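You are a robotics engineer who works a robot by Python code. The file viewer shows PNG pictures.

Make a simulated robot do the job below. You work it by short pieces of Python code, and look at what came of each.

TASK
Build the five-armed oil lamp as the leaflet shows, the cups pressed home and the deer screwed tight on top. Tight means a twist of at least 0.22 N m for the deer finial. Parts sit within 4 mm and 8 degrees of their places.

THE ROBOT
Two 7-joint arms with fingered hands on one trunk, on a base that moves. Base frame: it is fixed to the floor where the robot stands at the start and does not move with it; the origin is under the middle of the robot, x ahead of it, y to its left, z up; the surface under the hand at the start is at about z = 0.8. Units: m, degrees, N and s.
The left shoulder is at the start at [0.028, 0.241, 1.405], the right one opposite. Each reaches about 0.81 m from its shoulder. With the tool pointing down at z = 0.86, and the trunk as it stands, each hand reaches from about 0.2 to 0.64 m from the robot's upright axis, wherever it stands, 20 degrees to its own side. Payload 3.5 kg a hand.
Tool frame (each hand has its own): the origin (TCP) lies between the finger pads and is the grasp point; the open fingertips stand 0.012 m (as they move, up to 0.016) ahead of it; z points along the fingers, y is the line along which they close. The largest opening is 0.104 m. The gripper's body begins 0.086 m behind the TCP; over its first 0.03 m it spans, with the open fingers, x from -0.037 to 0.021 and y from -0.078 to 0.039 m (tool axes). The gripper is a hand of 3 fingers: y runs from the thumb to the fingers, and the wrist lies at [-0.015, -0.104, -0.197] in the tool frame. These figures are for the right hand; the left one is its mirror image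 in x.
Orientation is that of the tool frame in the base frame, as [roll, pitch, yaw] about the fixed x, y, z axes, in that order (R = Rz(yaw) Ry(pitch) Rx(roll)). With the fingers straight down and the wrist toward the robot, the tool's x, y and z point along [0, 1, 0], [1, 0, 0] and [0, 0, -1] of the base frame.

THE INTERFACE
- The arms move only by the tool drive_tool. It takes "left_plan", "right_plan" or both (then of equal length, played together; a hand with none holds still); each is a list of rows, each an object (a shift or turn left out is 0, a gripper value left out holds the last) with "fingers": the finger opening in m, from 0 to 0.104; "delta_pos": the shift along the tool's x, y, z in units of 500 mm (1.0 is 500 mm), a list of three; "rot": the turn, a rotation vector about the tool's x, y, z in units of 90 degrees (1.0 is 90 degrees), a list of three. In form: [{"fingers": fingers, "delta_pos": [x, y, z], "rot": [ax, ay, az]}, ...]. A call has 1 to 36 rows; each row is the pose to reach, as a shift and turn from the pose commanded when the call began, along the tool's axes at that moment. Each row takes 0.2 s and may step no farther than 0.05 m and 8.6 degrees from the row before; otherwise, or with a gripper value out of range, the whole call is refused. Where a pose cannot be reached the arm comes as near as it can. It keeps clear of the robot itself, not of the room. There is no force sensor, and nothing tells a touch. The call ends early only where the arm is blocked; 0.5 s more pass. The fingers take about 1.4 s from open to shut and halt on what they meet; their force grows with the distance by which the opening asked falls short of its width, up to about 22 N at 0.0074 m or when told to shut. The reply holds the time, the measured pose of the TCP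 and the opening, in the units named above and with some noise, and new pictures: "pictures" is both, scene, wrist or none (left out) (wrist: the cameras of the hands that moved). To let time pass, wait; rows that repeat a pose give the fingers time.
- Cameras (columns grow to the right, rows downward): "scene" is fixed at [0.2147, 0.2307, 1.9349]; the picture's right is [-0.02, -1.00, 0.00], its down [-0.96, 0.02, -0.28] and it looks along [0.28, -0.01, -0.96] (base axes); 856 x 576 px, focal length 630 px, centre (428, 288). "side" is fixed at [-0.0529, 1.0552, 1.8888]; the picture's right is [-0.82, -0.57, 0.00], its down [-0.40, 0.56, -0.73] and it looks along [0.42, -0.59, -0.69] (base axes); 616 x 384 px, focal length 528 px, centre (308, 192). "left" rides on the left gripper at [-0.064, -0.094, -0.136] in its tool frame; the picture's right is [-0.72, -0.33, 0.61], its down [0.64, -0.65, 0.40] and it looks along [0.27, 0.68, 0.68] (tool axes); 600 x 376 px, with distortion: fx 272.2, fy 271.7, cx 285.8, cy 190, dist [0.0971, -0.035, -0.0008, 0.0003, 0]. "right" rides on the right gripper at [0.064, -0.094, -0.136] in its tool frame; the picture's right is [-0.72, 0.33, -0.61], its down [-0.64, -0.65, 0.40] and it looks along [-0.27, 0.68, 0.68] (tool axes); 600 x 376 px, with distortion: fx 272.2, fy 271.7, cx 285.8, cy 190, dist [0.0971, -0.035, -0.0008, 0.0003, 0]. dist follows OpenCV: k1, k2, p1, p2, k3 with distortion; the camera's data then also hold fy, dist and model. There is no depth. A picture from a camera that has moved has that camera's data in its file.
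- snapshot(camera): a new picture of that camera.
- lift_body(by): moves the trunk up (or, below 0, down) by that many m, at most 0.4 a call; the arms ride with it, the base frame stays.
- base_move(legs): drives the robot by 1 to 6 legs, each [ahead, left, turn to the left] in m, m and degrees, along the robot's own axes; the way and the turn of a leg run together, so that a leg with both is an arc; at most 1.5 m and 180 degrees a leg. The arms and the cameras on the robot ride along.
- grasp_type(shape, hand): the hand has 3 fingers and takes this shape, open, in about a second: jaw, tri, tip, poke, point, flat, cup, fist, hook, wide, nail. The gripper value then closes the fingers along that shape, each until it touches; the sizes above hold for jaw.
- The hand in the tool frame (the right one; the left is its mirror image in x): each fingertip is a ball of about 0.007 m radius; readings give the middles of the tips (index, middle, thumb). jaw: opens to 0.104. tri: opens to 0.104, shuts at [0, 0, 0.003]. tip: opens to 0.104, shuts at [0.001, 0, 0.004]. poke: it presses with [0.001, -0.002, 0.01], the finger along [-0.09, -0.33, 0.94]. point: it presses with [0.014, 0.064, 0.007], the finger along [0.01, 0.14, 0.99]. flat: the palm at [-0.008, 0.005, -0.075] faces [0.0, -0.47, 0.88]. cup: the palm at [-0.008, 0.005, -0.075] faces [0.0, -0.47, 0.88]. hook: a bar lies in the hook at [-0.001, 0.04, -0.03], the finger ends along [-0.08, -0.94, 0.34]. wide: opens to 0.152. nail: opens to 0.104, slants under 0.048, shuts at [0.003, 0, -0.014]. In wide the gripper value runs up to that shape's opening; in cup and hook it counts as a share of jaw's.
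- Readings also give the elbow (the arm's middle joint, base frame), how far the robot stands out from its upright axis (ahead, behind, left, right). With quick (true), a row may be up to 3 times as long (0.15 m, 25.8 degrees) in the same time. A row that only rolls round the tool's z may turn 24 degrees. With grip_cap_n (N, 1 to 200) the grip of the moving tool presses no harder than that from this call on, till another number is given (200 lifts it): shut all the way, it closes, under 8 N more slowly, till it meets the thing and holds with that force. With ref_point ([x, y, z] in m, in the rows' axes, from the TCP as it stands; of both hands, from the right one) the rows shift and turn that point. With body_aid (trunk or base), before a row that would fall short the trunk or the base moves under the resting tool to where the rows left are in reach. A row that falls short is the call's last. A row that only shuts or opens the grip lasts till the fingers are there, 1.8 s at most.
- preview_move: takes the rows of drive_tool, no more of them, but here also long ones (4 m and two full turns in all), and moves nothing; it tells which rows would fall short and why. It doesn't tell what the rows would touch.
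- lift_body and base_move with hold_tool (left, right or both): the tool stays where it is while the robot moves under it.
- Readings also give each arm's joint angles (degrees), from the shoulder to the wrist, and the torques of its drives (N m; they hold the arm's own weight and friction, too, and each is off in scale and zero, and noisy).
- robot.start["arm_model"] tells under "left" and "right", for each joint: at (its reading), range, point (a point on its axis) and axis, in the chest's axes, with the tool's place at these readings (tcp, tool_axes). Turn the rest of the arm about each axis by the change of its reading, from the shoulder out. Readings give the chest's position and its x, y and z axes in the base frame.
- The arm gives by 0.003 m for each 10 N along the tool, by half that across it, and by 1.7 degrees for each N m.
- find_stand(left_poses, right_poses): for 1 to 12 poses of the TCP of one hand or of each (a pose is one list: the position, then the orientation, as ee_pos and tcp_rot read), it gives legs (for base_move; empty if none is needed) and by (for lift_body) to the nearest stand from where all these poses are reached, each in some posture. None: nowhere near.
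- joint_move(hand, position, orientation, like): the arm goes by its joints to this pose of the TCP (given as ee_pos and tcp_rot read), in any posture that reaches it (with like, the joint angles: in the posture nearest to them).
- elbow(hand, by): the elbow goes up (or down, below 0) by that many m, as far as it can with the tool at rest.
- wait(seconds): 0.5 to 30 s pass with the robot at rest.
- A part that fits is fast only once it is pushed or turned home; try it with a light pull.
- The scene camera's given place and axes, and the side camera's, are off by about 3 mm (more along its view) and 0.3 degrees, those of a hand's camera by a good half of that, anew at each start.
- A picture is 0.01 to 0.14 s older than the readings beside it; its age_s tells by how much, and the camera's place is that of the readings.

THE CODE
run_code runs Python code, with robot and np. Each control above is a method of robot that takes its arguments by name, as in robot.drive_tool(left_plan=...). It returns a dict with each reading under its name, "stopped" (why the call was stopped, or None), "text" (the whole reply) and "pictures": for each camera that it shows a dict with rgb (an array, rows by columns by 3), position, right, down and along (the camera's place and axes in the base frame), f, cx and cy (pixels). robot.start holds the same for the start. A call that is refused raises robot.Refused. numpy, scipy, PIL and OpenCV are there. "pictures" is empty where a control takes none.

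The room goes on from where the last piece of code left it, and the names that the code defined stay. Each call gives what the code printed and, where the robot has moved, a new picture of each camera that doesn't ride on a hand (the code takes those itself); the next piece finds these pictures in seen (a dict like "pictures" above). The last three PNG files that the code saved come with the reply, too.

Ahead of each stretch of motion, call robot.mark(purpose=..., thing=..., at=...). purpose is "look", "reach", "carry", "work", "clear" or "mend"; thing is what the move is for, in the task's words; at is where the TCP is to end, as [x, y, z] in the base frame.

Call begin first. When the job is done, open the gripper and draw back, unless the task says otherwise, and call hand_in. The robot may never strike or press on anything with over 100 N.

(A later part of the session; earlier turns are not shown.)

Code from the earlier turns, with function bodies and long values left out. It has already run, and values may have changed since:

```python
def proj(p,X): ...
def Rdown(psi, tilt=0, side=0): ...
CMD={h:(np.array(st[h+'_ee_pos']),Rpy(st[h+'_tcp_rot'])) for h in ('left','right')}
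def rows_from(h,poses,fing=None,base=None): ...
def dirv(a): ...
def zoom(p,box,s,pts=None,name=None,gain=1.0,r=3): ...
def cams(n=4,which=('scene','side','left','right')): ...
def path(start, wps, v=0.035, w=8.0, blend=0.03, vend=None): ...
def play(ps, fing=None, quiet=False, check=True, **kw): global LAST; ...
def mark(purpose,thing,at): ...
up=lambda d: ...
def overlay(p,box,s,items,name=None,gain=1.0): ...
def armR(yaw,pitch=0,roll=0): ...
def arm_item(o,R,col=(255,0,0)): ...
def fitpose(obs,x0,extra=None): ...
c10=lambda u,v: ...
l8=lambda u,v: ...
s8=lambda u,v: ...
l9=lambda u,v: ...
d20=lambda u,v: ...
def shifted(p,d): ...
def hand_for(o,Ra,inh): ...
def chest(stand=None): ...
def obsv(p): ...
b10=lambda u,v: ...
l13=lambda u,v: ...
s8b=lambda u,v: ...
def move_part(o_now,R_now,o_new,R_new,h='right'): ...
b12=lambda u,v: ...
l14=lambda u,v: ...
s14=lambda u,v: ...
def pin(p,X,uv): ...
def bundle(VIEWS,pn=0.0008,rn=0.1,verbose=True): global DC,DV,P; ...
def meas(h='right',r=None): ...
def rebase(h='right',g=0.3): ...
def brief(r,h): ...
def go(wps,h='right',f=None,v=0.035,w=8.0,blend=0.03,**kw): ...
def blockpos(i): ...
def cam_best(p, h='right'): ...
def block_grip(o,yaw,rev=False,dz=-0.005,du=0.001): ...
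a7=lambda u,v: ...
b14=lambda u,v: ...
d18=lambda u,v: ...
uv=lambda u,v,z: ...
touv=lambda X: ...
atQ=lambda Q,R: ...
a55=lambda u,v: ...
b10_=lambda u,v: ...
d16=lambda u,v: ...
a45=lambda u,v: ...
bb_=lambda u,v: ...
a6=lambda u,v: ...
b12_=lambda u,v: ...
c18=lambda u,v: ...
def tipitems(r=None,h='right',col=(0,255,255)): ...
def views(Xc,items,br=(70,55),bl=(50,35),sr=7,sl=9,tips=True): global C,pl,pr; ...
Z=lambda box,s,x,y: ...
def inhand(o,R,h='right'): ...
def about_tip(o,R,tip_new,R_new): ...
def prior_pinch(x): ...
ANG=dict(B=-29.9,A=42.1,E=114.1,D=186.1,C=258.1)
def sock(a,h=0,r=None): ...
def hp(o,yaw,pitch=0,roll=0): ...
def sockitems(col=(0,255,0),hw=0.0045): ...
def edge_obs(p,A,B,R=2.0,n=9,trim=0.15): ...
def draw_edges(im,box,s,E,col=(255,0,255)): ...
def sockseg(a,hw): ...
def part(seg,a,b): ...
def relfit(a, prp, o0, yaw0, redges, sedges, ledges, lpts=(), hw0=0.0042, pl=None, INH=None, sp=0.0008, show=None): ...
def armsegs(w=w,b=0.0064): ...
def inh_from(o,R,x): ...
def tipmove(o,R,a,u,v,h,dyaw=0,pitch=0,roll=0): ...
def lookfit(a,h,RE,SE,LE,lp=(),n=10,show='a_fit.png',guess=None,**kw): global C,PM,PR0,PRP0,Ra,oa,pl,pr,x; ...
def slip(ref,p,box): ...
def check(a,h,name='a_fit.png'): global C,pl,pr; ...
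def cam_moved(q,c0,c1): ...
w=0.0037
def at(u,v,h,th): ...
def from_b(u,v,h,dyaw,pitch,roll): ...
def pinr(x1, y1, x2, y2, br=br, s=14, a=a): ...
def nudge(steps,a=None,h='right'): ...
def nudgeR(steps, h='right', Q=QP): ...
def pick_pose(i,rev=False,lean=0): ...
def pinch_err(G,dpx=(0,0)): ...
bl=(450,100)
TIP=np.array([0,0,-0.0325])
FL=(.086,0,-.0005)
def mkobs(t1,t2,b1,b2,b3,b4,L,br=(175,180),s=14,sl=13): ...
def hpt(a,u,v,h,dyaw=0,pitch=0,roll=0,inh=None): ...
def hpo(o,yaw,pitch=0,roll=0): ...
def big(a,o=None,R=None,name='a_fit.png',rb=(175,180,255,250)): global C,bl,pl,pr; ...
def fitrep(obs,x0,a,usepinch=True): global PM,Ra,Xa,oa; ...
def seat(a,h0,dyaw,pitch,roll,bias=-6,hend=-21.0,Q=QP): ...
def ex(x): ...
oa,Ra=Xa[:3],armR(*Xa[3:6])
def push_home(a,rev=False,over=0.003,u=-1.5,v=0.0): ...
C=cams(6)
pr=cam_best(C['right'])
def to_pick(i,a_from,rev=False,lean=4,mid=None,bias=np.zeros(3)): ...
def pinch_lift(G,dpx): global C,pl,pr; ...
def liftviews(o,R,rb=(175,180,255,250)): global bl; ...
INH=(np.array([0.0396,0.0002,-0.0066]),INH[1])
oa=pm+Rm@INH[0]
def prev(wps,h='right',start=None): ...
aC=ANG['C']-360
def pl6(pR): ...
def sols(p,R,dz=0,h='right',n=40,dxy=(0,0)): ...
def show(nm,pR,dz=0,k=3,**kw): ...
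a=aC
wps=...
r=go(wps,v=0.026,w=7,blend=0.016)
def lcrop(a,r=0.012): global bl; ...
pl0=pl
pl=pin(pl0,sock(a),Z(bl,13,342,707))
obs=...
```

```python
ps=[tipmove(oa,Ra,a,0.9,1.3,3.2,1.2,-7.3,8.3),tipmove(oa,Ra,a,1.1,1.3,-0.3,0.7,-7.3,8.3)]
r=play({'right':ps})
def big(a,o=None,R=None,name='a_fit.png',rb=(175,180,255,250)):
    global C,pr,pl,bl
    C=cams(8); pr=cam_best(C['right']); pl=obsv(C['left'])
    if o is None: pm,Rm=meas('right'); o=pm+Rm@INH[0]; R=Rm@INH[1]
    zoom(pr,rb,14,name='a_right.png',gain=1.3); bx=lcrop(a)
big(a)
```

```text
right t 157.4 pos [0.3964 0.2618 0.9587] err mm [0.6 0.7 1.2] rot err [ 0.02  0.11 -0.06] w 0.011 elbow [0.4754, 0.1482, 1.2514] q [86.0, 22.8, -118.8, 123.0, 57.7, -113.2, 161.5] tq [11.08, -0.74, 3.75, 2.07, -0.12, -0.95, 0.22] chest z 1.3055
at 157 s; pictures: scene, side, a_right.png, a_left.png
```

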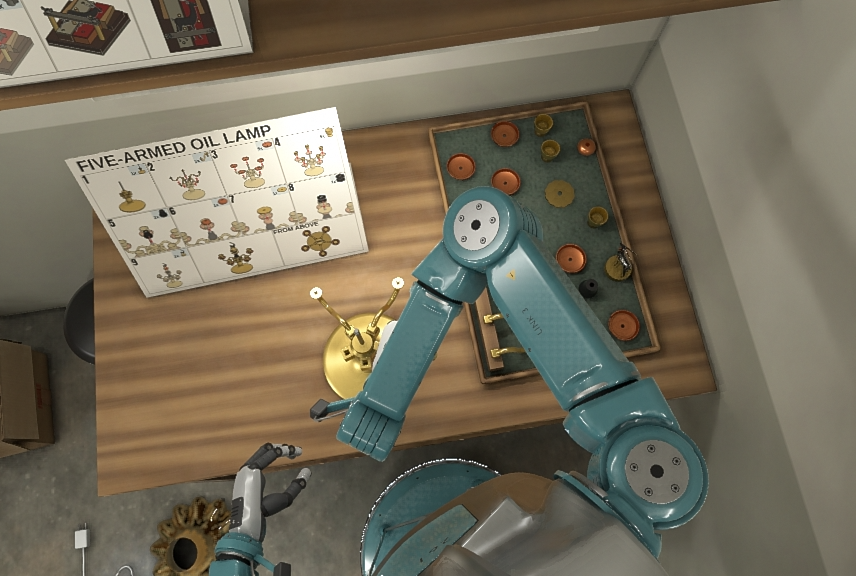

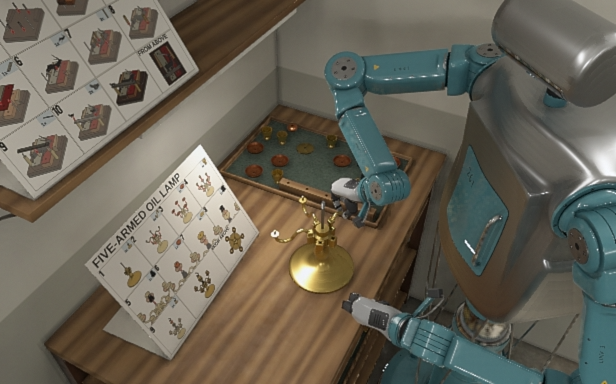

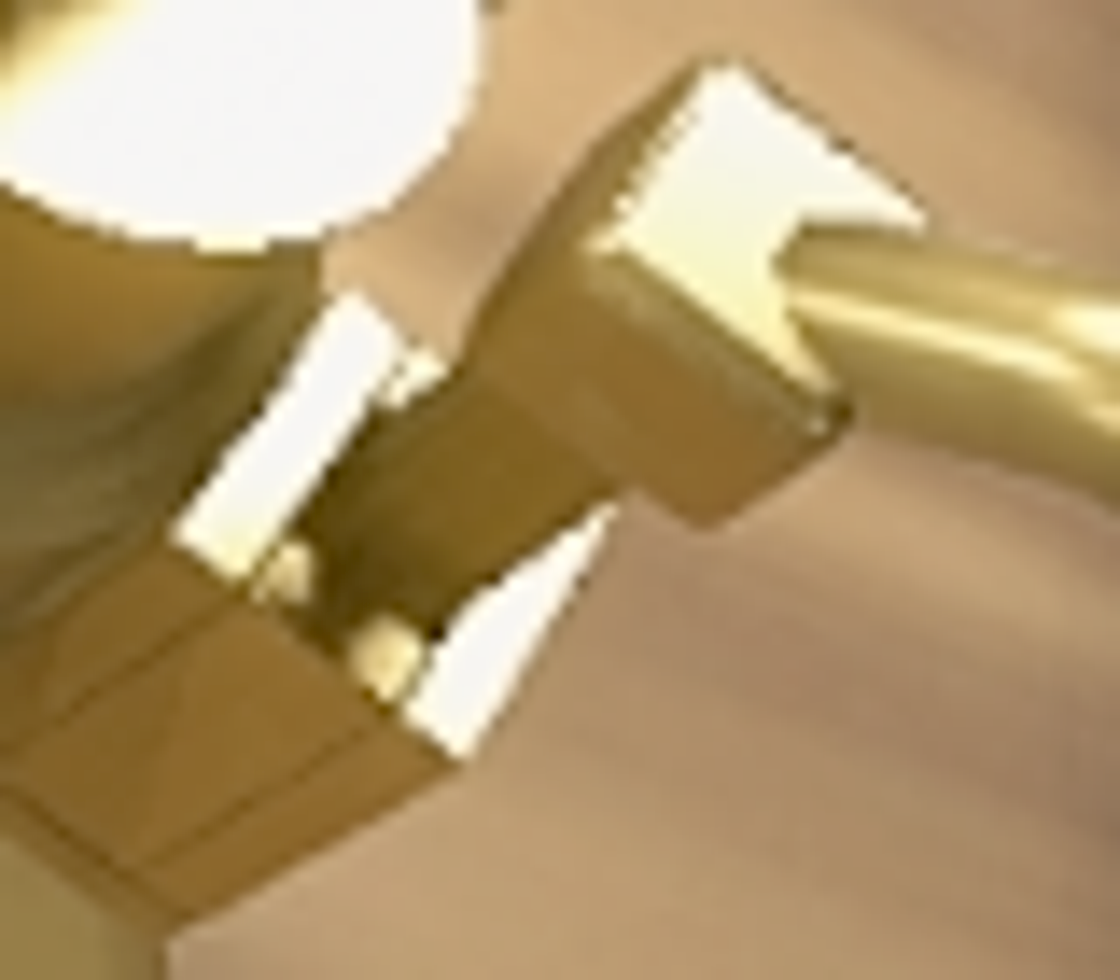

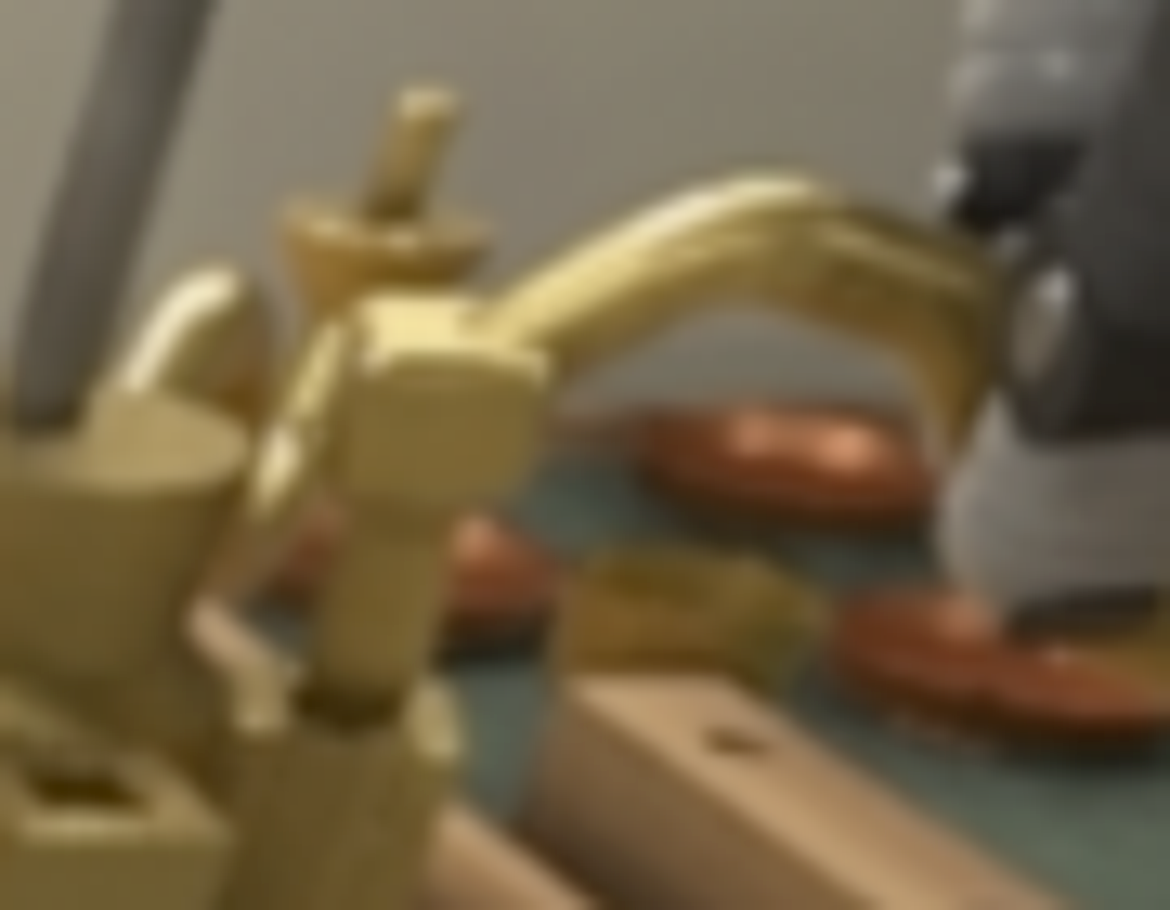

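```python
r=play({'right':nudge([(-0.2,-1.3,-0.6),(-0.5,-2.4,-1.2),(-0.8,-2.4,-3.3)])},check=False)
big(a)
```

```text
right t 158.5 pos [0.3936 0.2619 0.9547] err mm [-0.1 -0.4  0.4] rot err [ 0.08  0.04 -0.09] w 0.011 elbow [0.4742, 0.1494, 1.2491] q [85.4, 22.3, -119.0, 122.5, 57.3, -113.2, 161.8] tq [10.77, 0.43, 3.79, 2.13, -0.09, -0.81, 0.22] chest z 1.3055
at 159 s; pictures: scene, side, a_right.png, a_left.png
```

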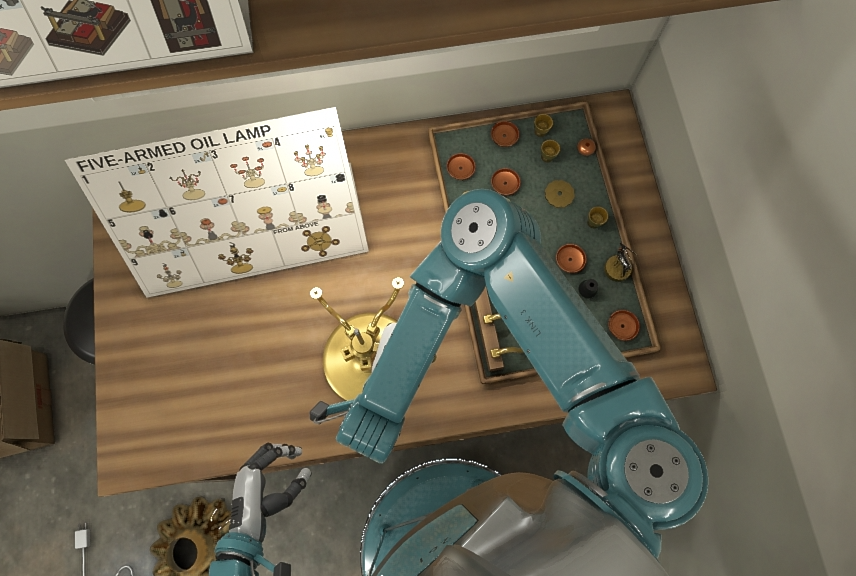

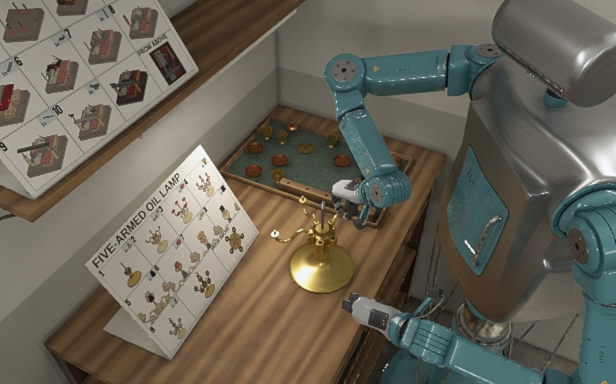

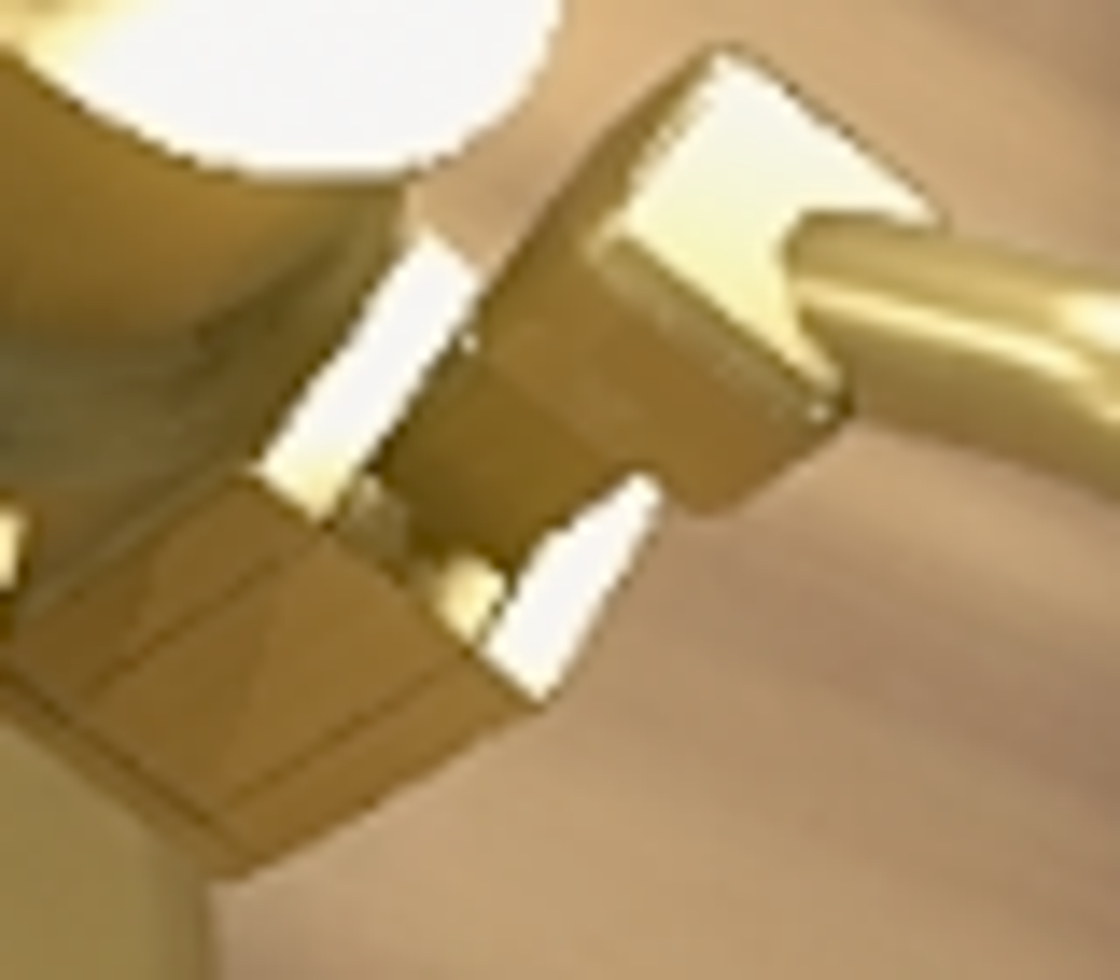

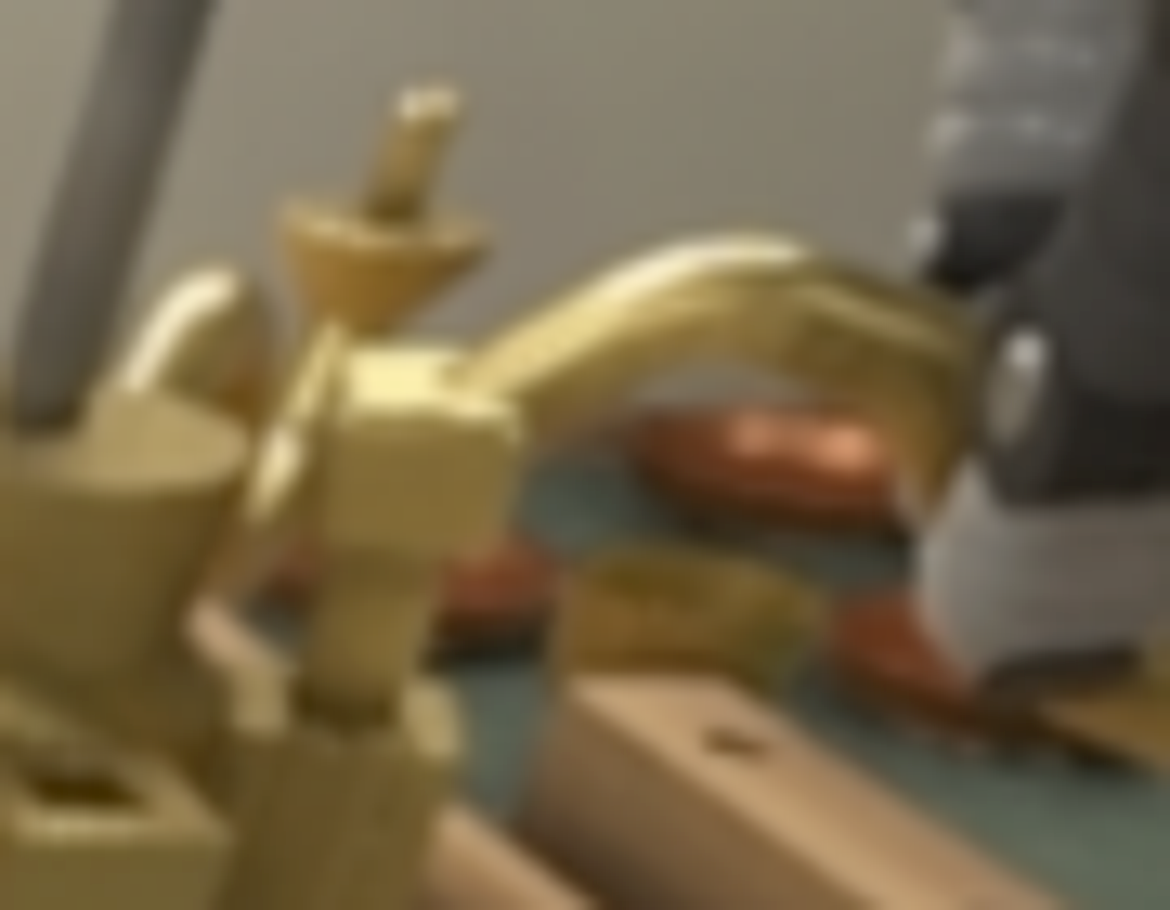

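```python
def straighten(a,h0,dyaw,pitch,roll,du=-0.3,dv=0.5,hend=-10):
    R=armR(a+dyaw,pitch,roll); o=sock(a)+up(h0/1000)-R@TIP
    return [tipmove(o,R,a,du*k,dv*min(1,2*k),hh,dyaw*s,-2+(pitch+2)*s,roll*s) for hh,s,k in [(h0-0.5,.72,.25),(h0-1.5,.42,.5),(h0-3.5,.15,.75),(hend,0,1)]]
r=play({'right':straighten(a,-3.2,0.7,-7.0,8.3)})
big(a)
```

```text
right t 159.7 pos [0.3965 0.2599 0.947 ] err mm [-0.2  0.2  2.3] rot err [-0.18 -0.2  -0.07] w 0.011 elbow [0.4901, 0.1096, 1.2529] q [85.4, 30.1, -117.7, 125.8, 53.4, -105.0, 160.4] tq [10.72, 0.19, 4.15, 1.5, -0.42, -0.31, 0.2] chest z 1.3055
at 160 s; pictures: scene, side, a_right.png, a_left.png
```

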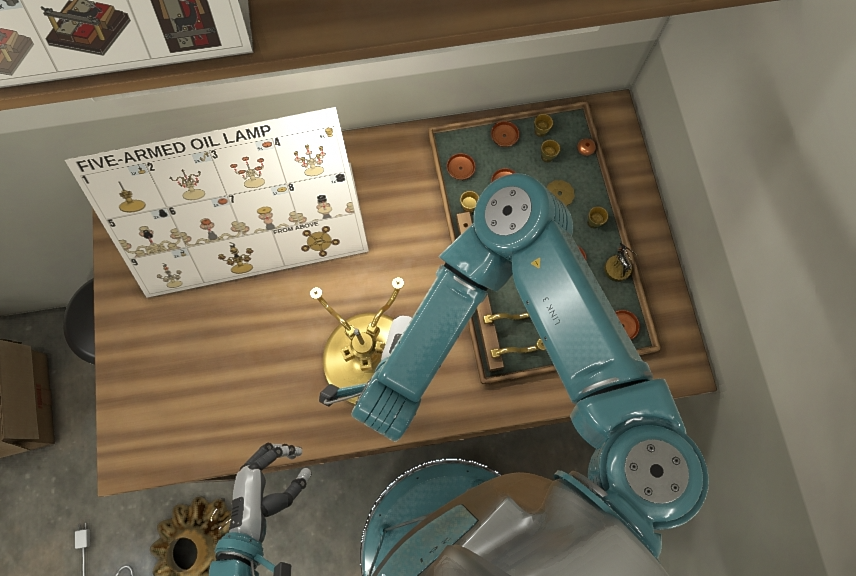

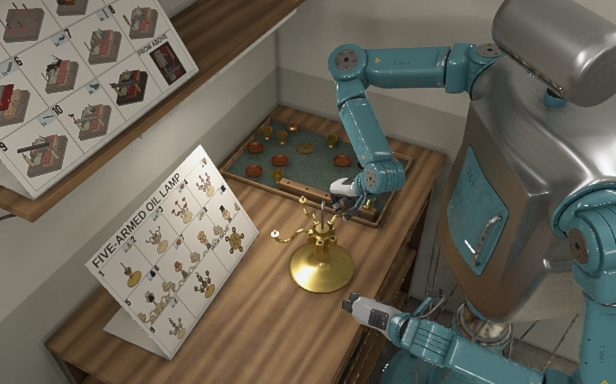

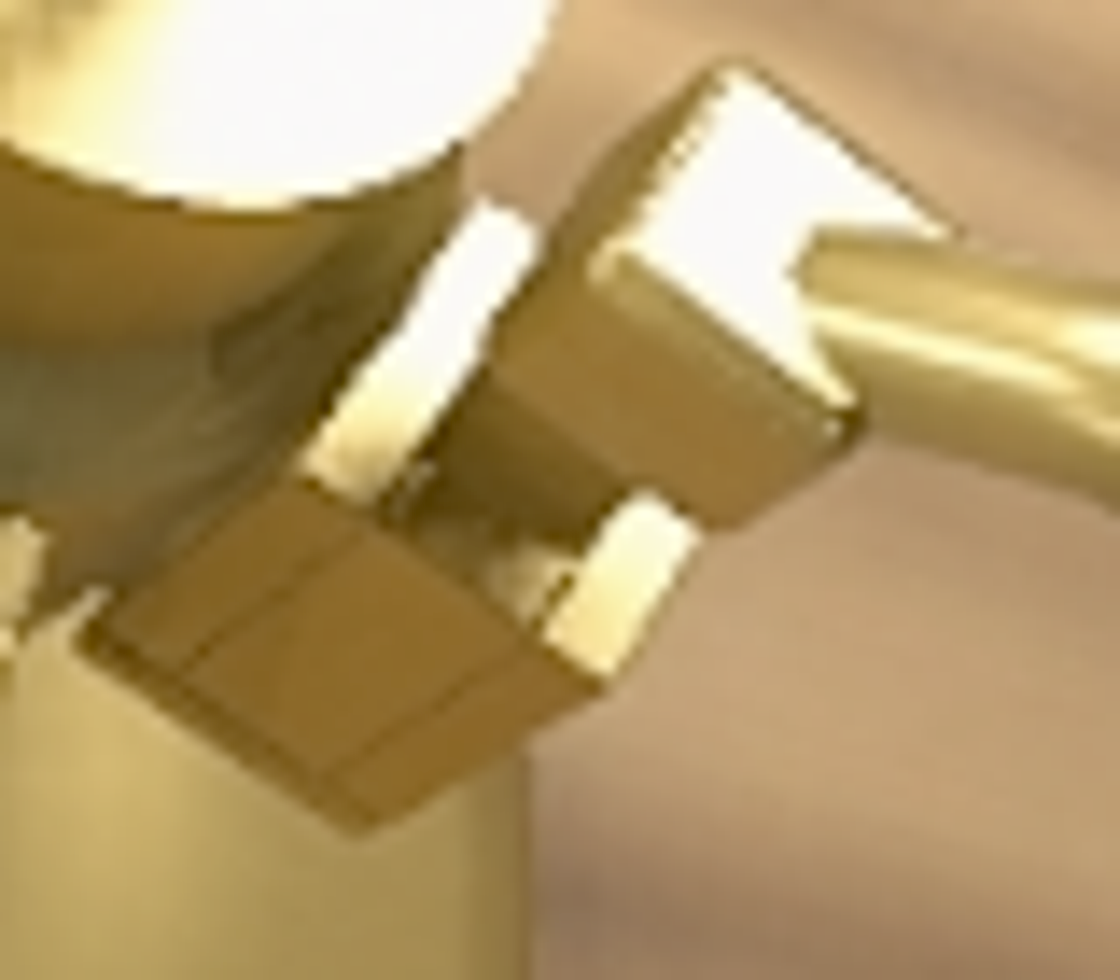

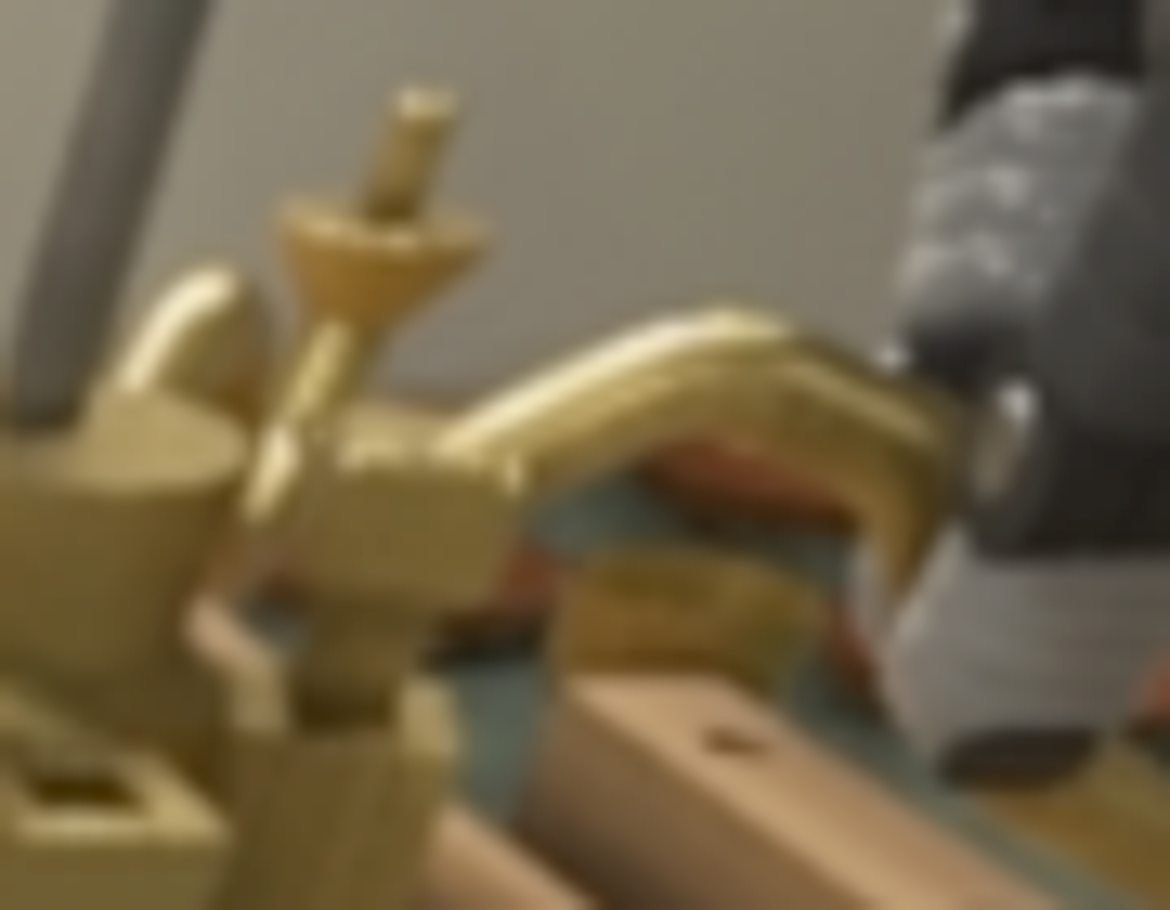

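```python
r=play({'right':nudge([(0.3,0.3,-3),(0.5,0.4,-6)])},check=False)
big(a)
```

```text
right t 160.5 pos [0.3969 0.2598 0.9402] err mm [-0.   0.6  1.5] rot err [-0.21 -0.18 -0.04] w 0.0103 elbow [0.4872, 0.1092, 1.2487] q [84.7, 30.1, -118.2, 125.3, 52.5, -104.5, 160.3] tq [10.4, 0.01, 3.84, 1.78, -0.24, -0.59, 0.21] chest z 1.3055
at 161 s; pictures: scene, side, a_right.png, a_left.png
```

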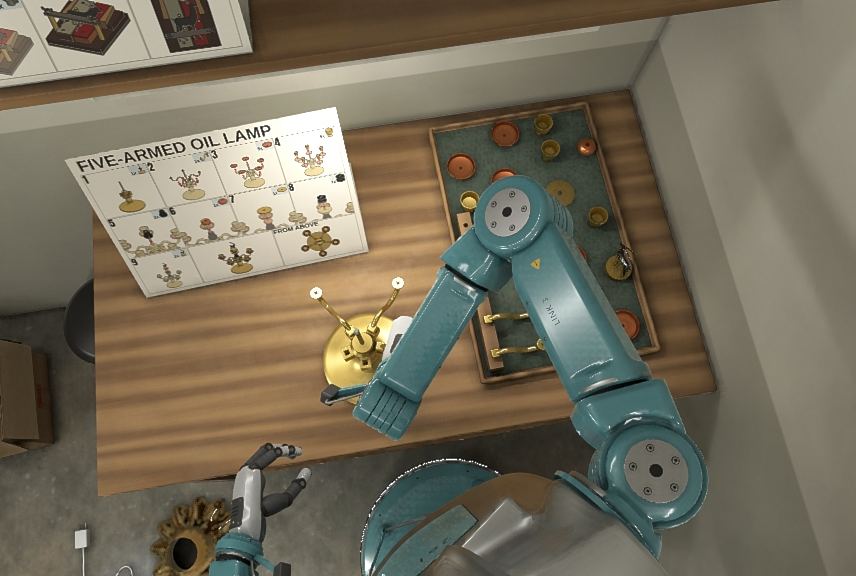

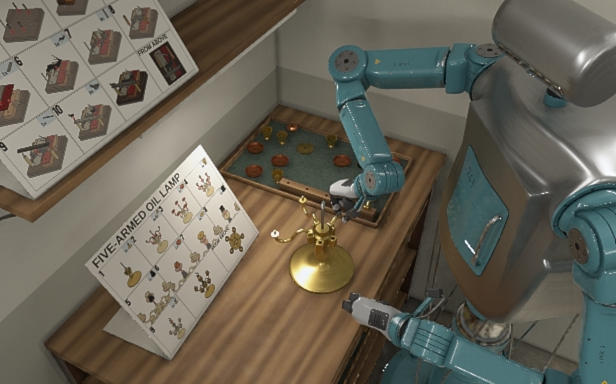

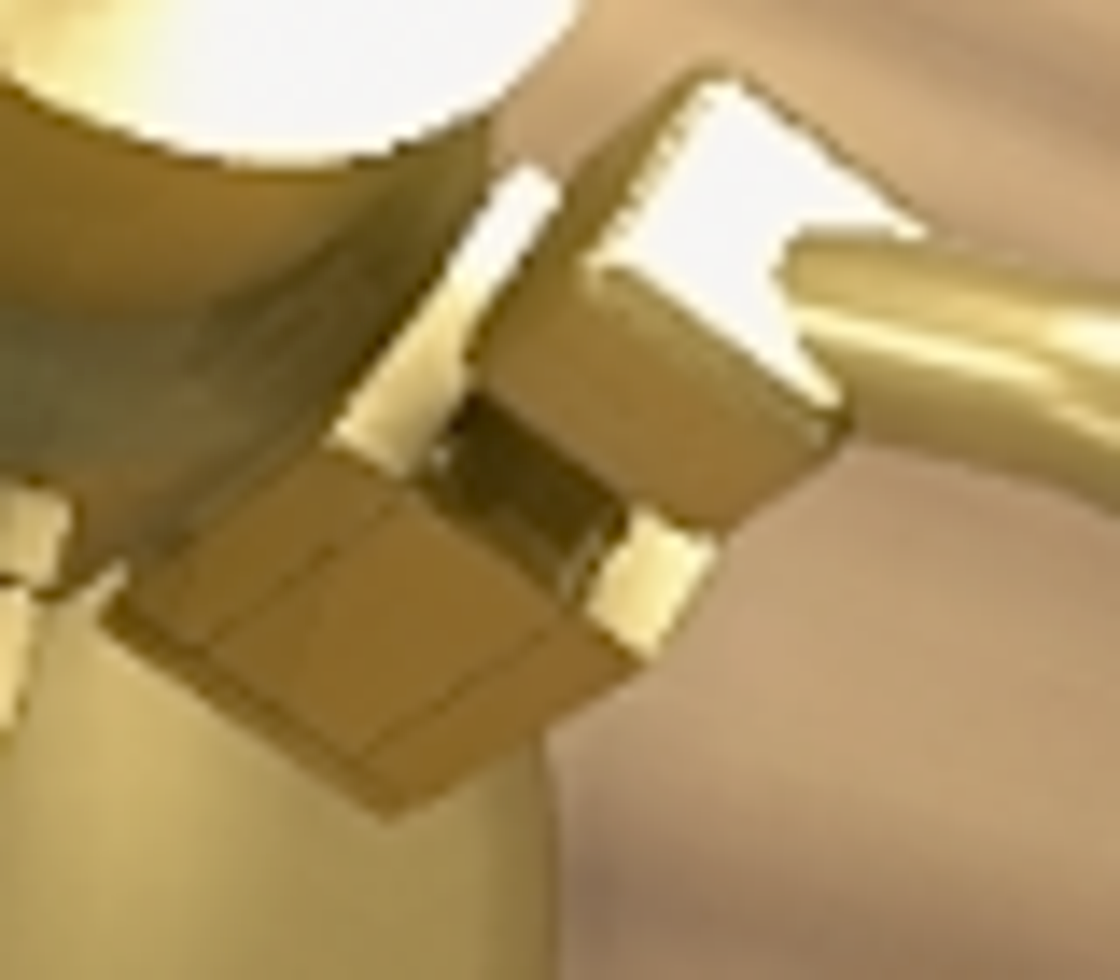

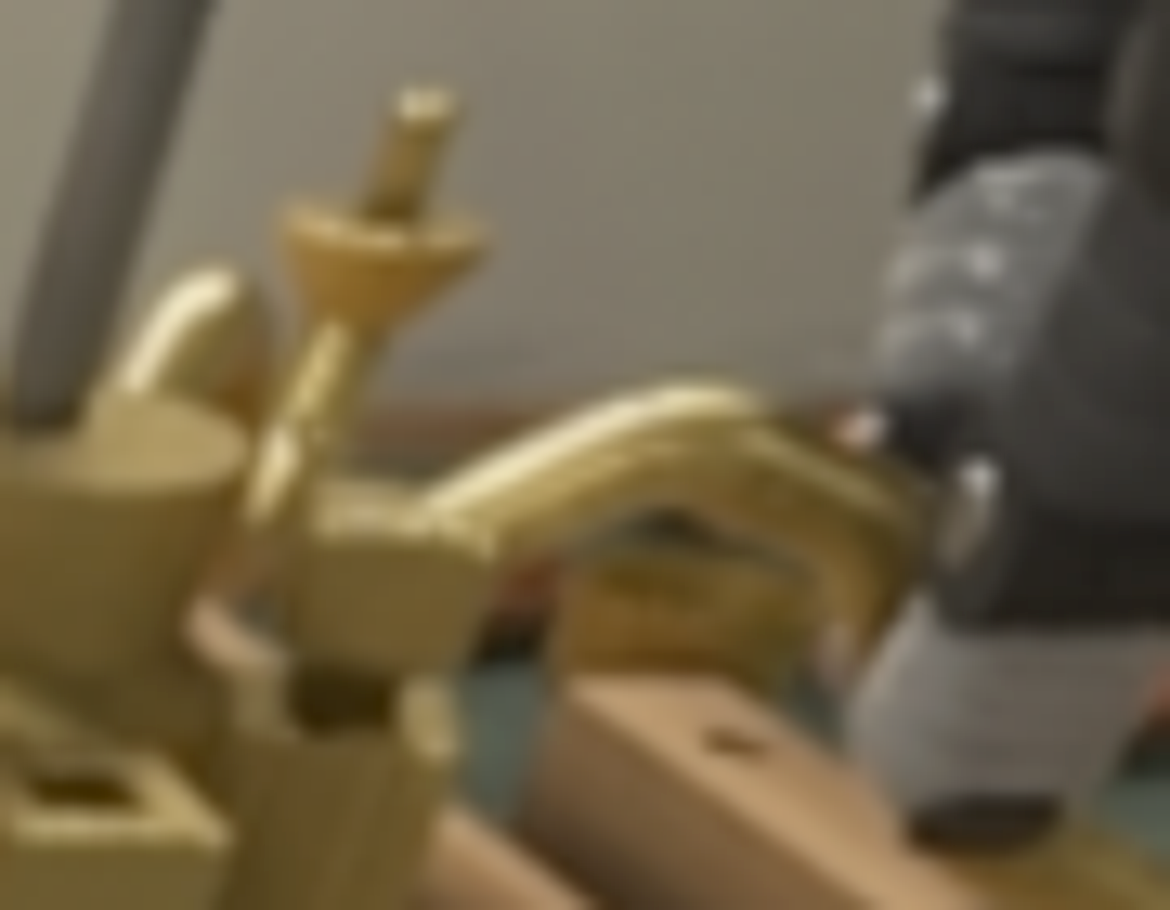

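```python
mark('work','arm (push home)',CMD['right'][0]-up(0.0055))
r=play({'right':nudge([(0.1,-0.1,-3),(0.1,-0.1,-5.6)])},check=False)
big(a)
```

```text
right t 161.2 pos [0.3978 0.2588 0.9344] err mm [ 1.  -0.3  1.3] rot err [-0.19 -0.17 -0.07] w 0.0103 elbow [0.4881, 0.11, 1.2449] q [84.1, 30.1, -118.6, 124.5, 51.7, -103.9, 160.2] tq [11.01, 0.52, 3.94, 1.76, -0.34, -0.51, 0.21] chest z 1.3055
at 161 s; pictures: scene, side, a_right.png, a_left.png
```

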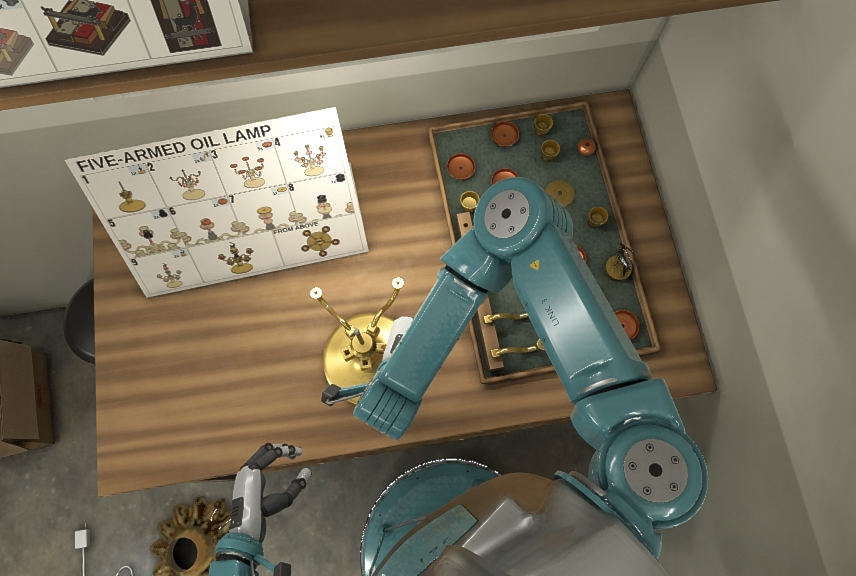

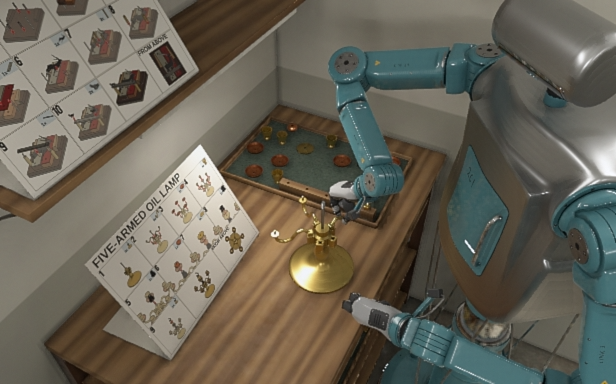

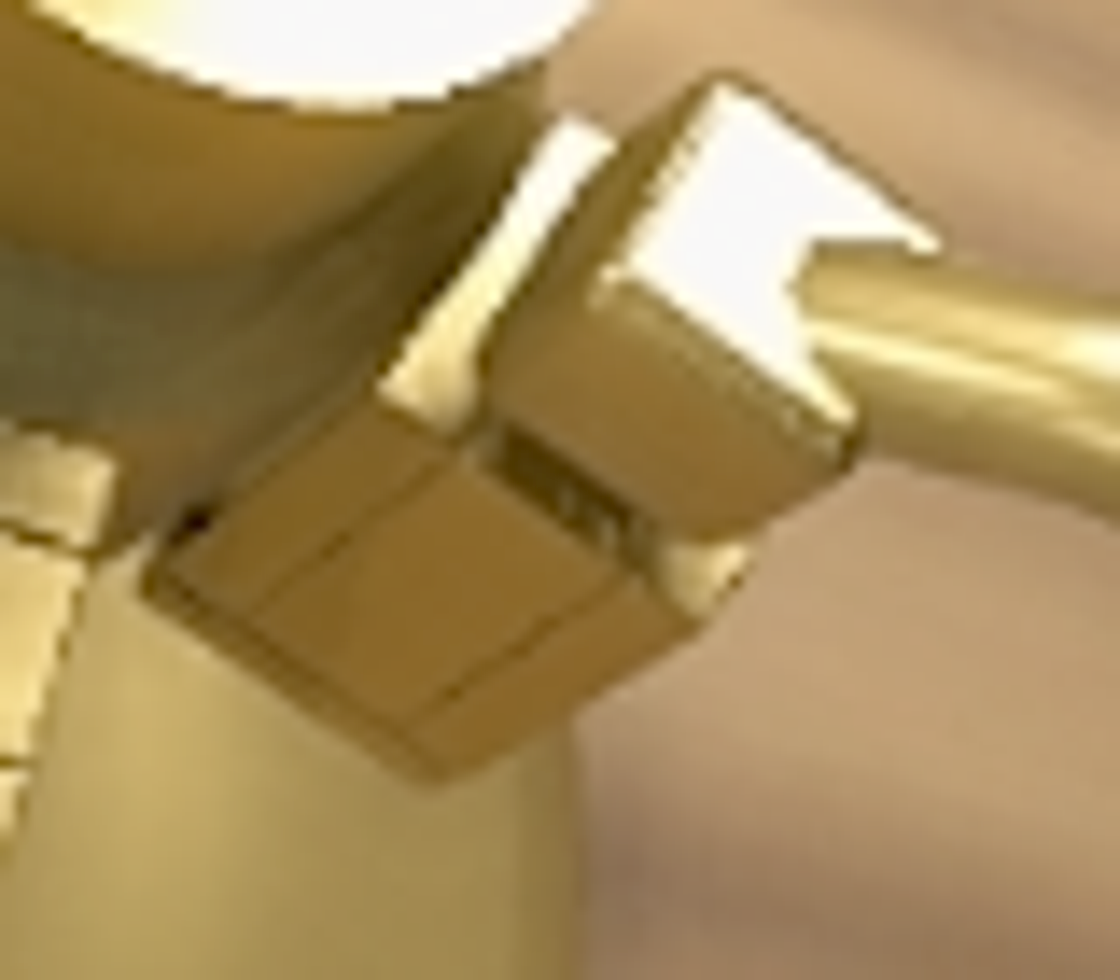

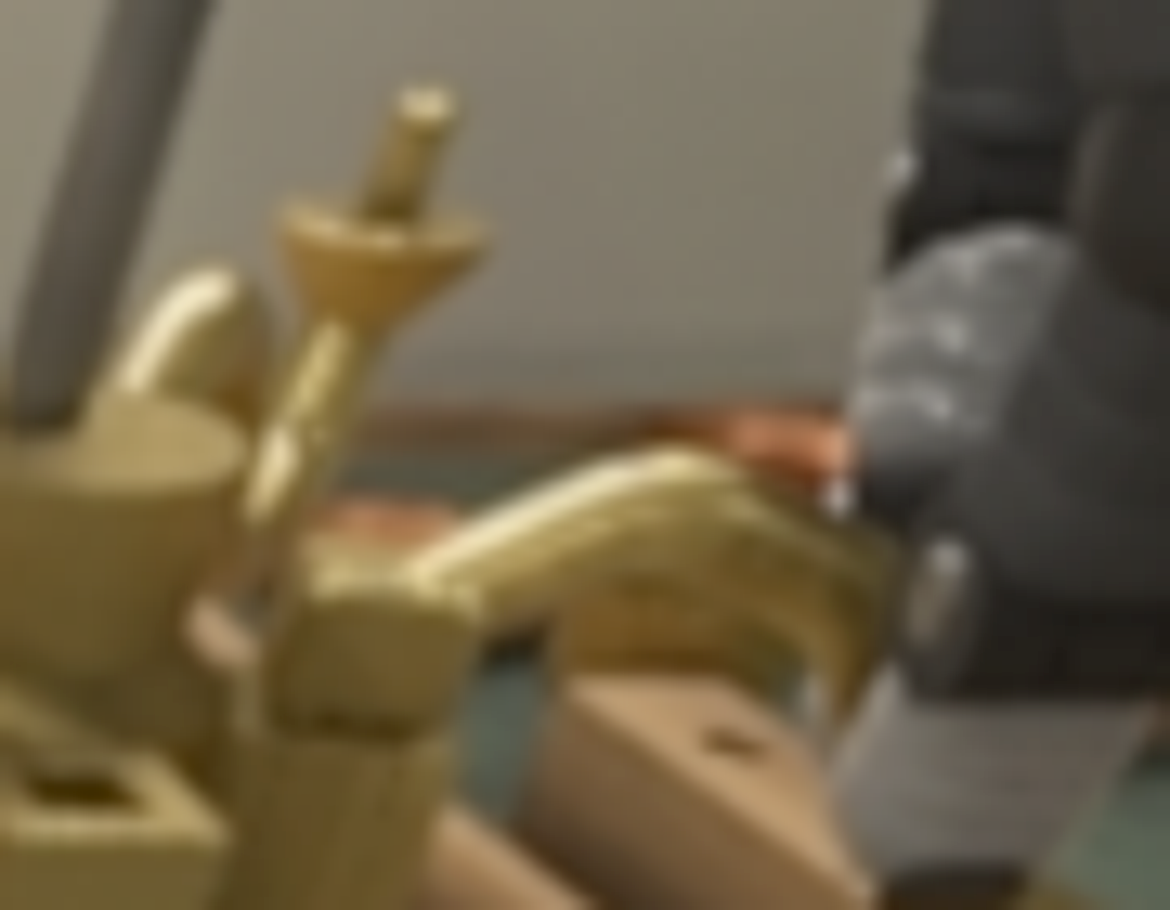

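```python
def prevw(wps,h='right'):
    try: return robot.preview_move(**{h+'_plan':rows_from(h,wps)})['text'].split('\n'+h+' fingertips')[0]
    except robot.Refused as e: return 'refused '+str(e)
p0,R0=CMD['right']; aE=ANG['E']
o4,R4,G4,(pg,Rg)=pick_pose(4,False,4)
pre=[(p0+up(0.04),R0),(pg+up(0.12),Rg),(pg,Rg),(pg+up(0.09),Rg)]
toE=[hpt(-38,75,0,42,-2,0,0),hpt(5,45,0,44,0,-1,0),hpt(50,32,0,44,0,-3,2),hpt(75,25,0,40,0,-5,4),hpt(92,20,0,38,0,-6,6),hpt(aE,4,1.5,22,0,-7,9),hpt(aE,1.3,1.5,0,0,-7,9),hpt(aE,0,0,-8,0,-2,0),hpt(aE,0,0,-21,0,-2,0)]
print('E normal',prevw(pre+toE))
INHr=(np.array([-0.0390,-0.0012,-0.0066]),np.diag([1.,-1,-1]))
def hptr(*a_,**k): return hpt(*a_,inh=INHr,**k)
for i,aa in ((4,aE),(5,ANG['D']),(4,ANG['D']),(5,aE)):
    o_,R_,G_,(pg_,Rg_)=pick_pose(i,True,4)
    seq=[(p0+up(0.04),R0),(pg_+up(0.13),Rdown(60)),(pg_+up(0.1),Rdown(130)),(pg_+up(0.06),Rg_),(pg_,Rg_),(pg_+up(0.12),Rg_)]
    seq+=[hptr(-110,60,0,50),hptr(-150,45,0,50),hptr(-174,20,0,40)]
    if aa==aE: seq+=[hptr(-210,30,0,50)]
    aa=aa-360; seq+=[hptr(aa,1,1,5,0,-7,9),hptr(aa,0,0,-20,0,-2,0)]
    print(i,aa,prevw(seq))
```

```text
E normal right hand would fall short: row 2, 9, 10, 11, 12, 13 (row 2: joint 4 at its end (1 is at the shoulder); short by 0.108 m and 14.0 degrees; another posture of the arm reaches the last pose; with body_aid the robot looks for a place from which the rows are in reach)
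4 -245.9 right hand would fall short: row 2, 3, 4, 5, 6, 7, 8, 9, 10 (row 2: joint 4 at its end (1 is at the shoulder); short by 0.136 m and 51.0 degrees; another posture of the arm reaches the last pose; with body_aid the robot looks for a place from which the rows are in reach)
5 -173.9 right hand would fall short: row 2, 3, 4, 5, 6, 7, 8, 9, 10 (row 2: joint 4 at its end (1 is at the shoulder); short by 0.144 m and 56.0 degrees; another posture of the arm reaches the last pose; with body_aid the robot looks for a place from which the rows are in reach)
4 -173.9 right hand would fall short: row 2, 3, 4, 5, 6, 7, 8, 9, 10 (row 2: joint 4 at its end (1 is at the shoulder); short by 0.136 m and 51.0 degrees; another posture of the arm reaches the last pose; with body_aid the robot looks for a place from which the rows are in reach)
5 -245.9 right hand would fall short: row 2, 3, 4, 5, 6, 7, 8, 9, 10 (row 2: joint 4 at its end (1 is at the shoulder); short by 0.144 m and 56.0 degrees; another posture of the arm reaches the last pose; with body_aid the robot looks for a place from which the rows are in reach)
at 161 s; pictures: scene, side
```

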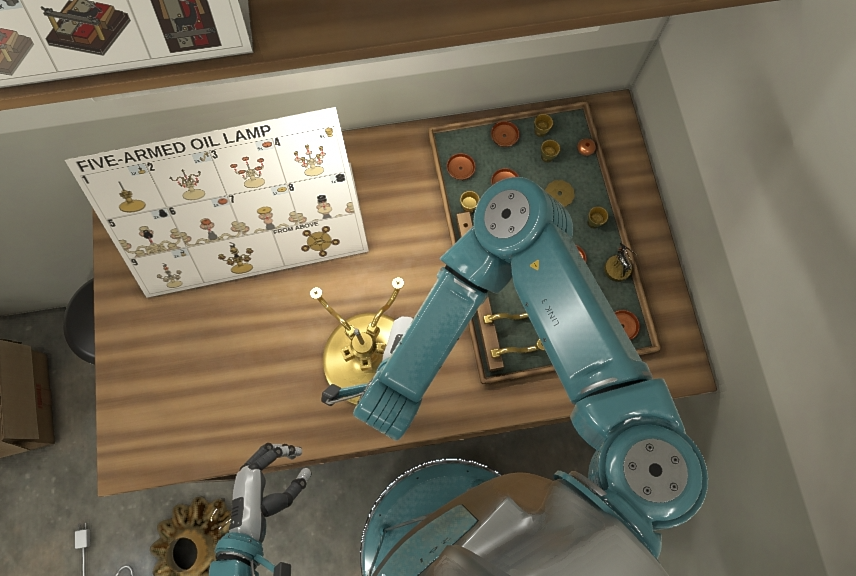

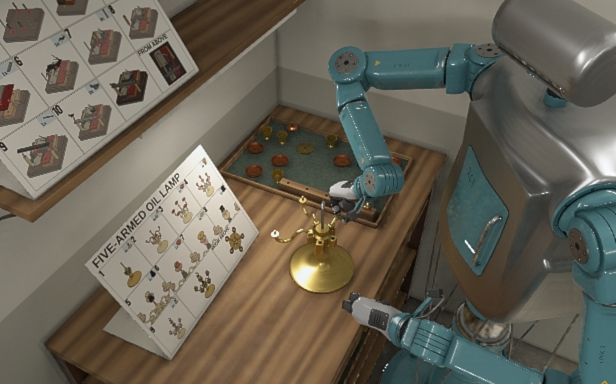

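```python
def dense(wps,start=None,v=0.07,w=22):
    ps=path(start or CMD['right'],wps,v=v,w=w,blend=0.0); k=int(np.ceil(len(ps)/36)); return ps[::-1][::k][::-1]
V=lambda *x:np.array(x,float)
pre=[(p0+up(0.037),R0),(V(0.46,0.22,0.965),Rdown(5)),(V(0.49,0.13,0.91),Rdown(9.5,0,4)),(pg+up(0.04),Rg),(pg,Rg),(pg+up(0.04),Rg)]
toE=[hpo(V(0.52,0.13,0.93),-62),hpt(-45,95,0,42,5,0,0),hpt(5,45,0,44,0,-1,0),hpt(50,32,0,44,0,-3,2),hpt(75,25,0,40,0,-5,4),hpt(92,20,0,38,0,-6,6),hpt(aE,4,1.5,22,0,-7,9),hpt(aE,1.3,1.5,0,0,-7,9),hpt(aE,0,0,-8,0,-2,0),hpt(aE,0,0,-21,0,-2,0)]
print('pre',prevw(dense(pre,v=0.03,w=8))); d=dense(pre+toE); print(len(d),'E normal',prevw(d))
for i,aa in ((4,aE),(5,ANG['D']),(4,ANG['D']),(5,aE)):
    o_,R_,G_,(pg_,Rg_)=pick_pose(i,True,4)
    seq=[(p0+up(0.037),R0),(V(0.46,0.22,0.965),Rdown(15)),(V(0.49,0.14,0.93),Rdown(80)),(pg_+V(0.02,0.02,0.07),Rdown(150)),(pg_+up(0.04),Rg_),(pg_,Rg_),(pg_+up(0.05),Rg_)]
    n1=len(seq)
    seq+=[hptr(-95,130,0,30),hptr(-110,60,0,48),hptr(-150,45,0,50),hptr(-174,20,0,40)]
    if aa==aE: seq+=[hptr(-210,30,0,50)]
    aa=aa-360; seq+=[hptr(aa,1,1,5,0,-7,9),hptr(aa,0,0,-20,0,-2,0)]
    d=dense(seq); print(i,aa,len(d),prevw(d))
```

```text
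pre every row is in reach
17 E normal right hand would fall short: row 15, 16, 17 (row 15: joint 3, 7 at its end (1 is at the shoulder); short by 0.008 m and 77.0 degrees; another posture of the arm reaches the last pose; with body_aid the robot looks for a place from which the rows are in reach)
4 -245.9 22 right hand would fall short: row 10, 11, 12, 13, 14, 15, 16, 17, 18, 19 (row 10: joint 6, 7 at its end (1 is at the shoulder); short by 0.006 m and 92.0 degrees; another posture of the arm reaches the last pose; with body_aid the robot looks for a place from which the rows are in reach)
5 -173.9 19 right hand would fall short: row 10, 11, 12, 13, 14, 15, 16, 17, 18, 19 (row 10: joint 6, 7 at its end (1 is at the shoulder); short by 0.007 m and 112.0 degrees; another posture of the arm reaches the last pose; with body_aid the robot looks for a place from which the rows are in reach)
4 -173.9 19 right hand would fall short: row 10, 11, 12, 13, 14, 15, 16, 17, 18, 19 (row 10: joint 6, 7 at its end (1 is at the shoulder); short by 0.006 m and 91.0 degrees; another posture of the arm reaches the last pose; with body_aid the robot looks for a place from which the rows are in reach)
5 -245.9 21 right hand would fall short: row 9, 10, 11, 12, 13, 14, 15, 16, 17, 18 (row 9: joint 6, 7 at its end (1 is at the shoulder); short by 0.009 m and 128.0 degrees; another posture of the arm reaches the last pose; with body_aid the robot looks for a place from which the rows are in reach)
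at 161 s; pictures: scene, side
```

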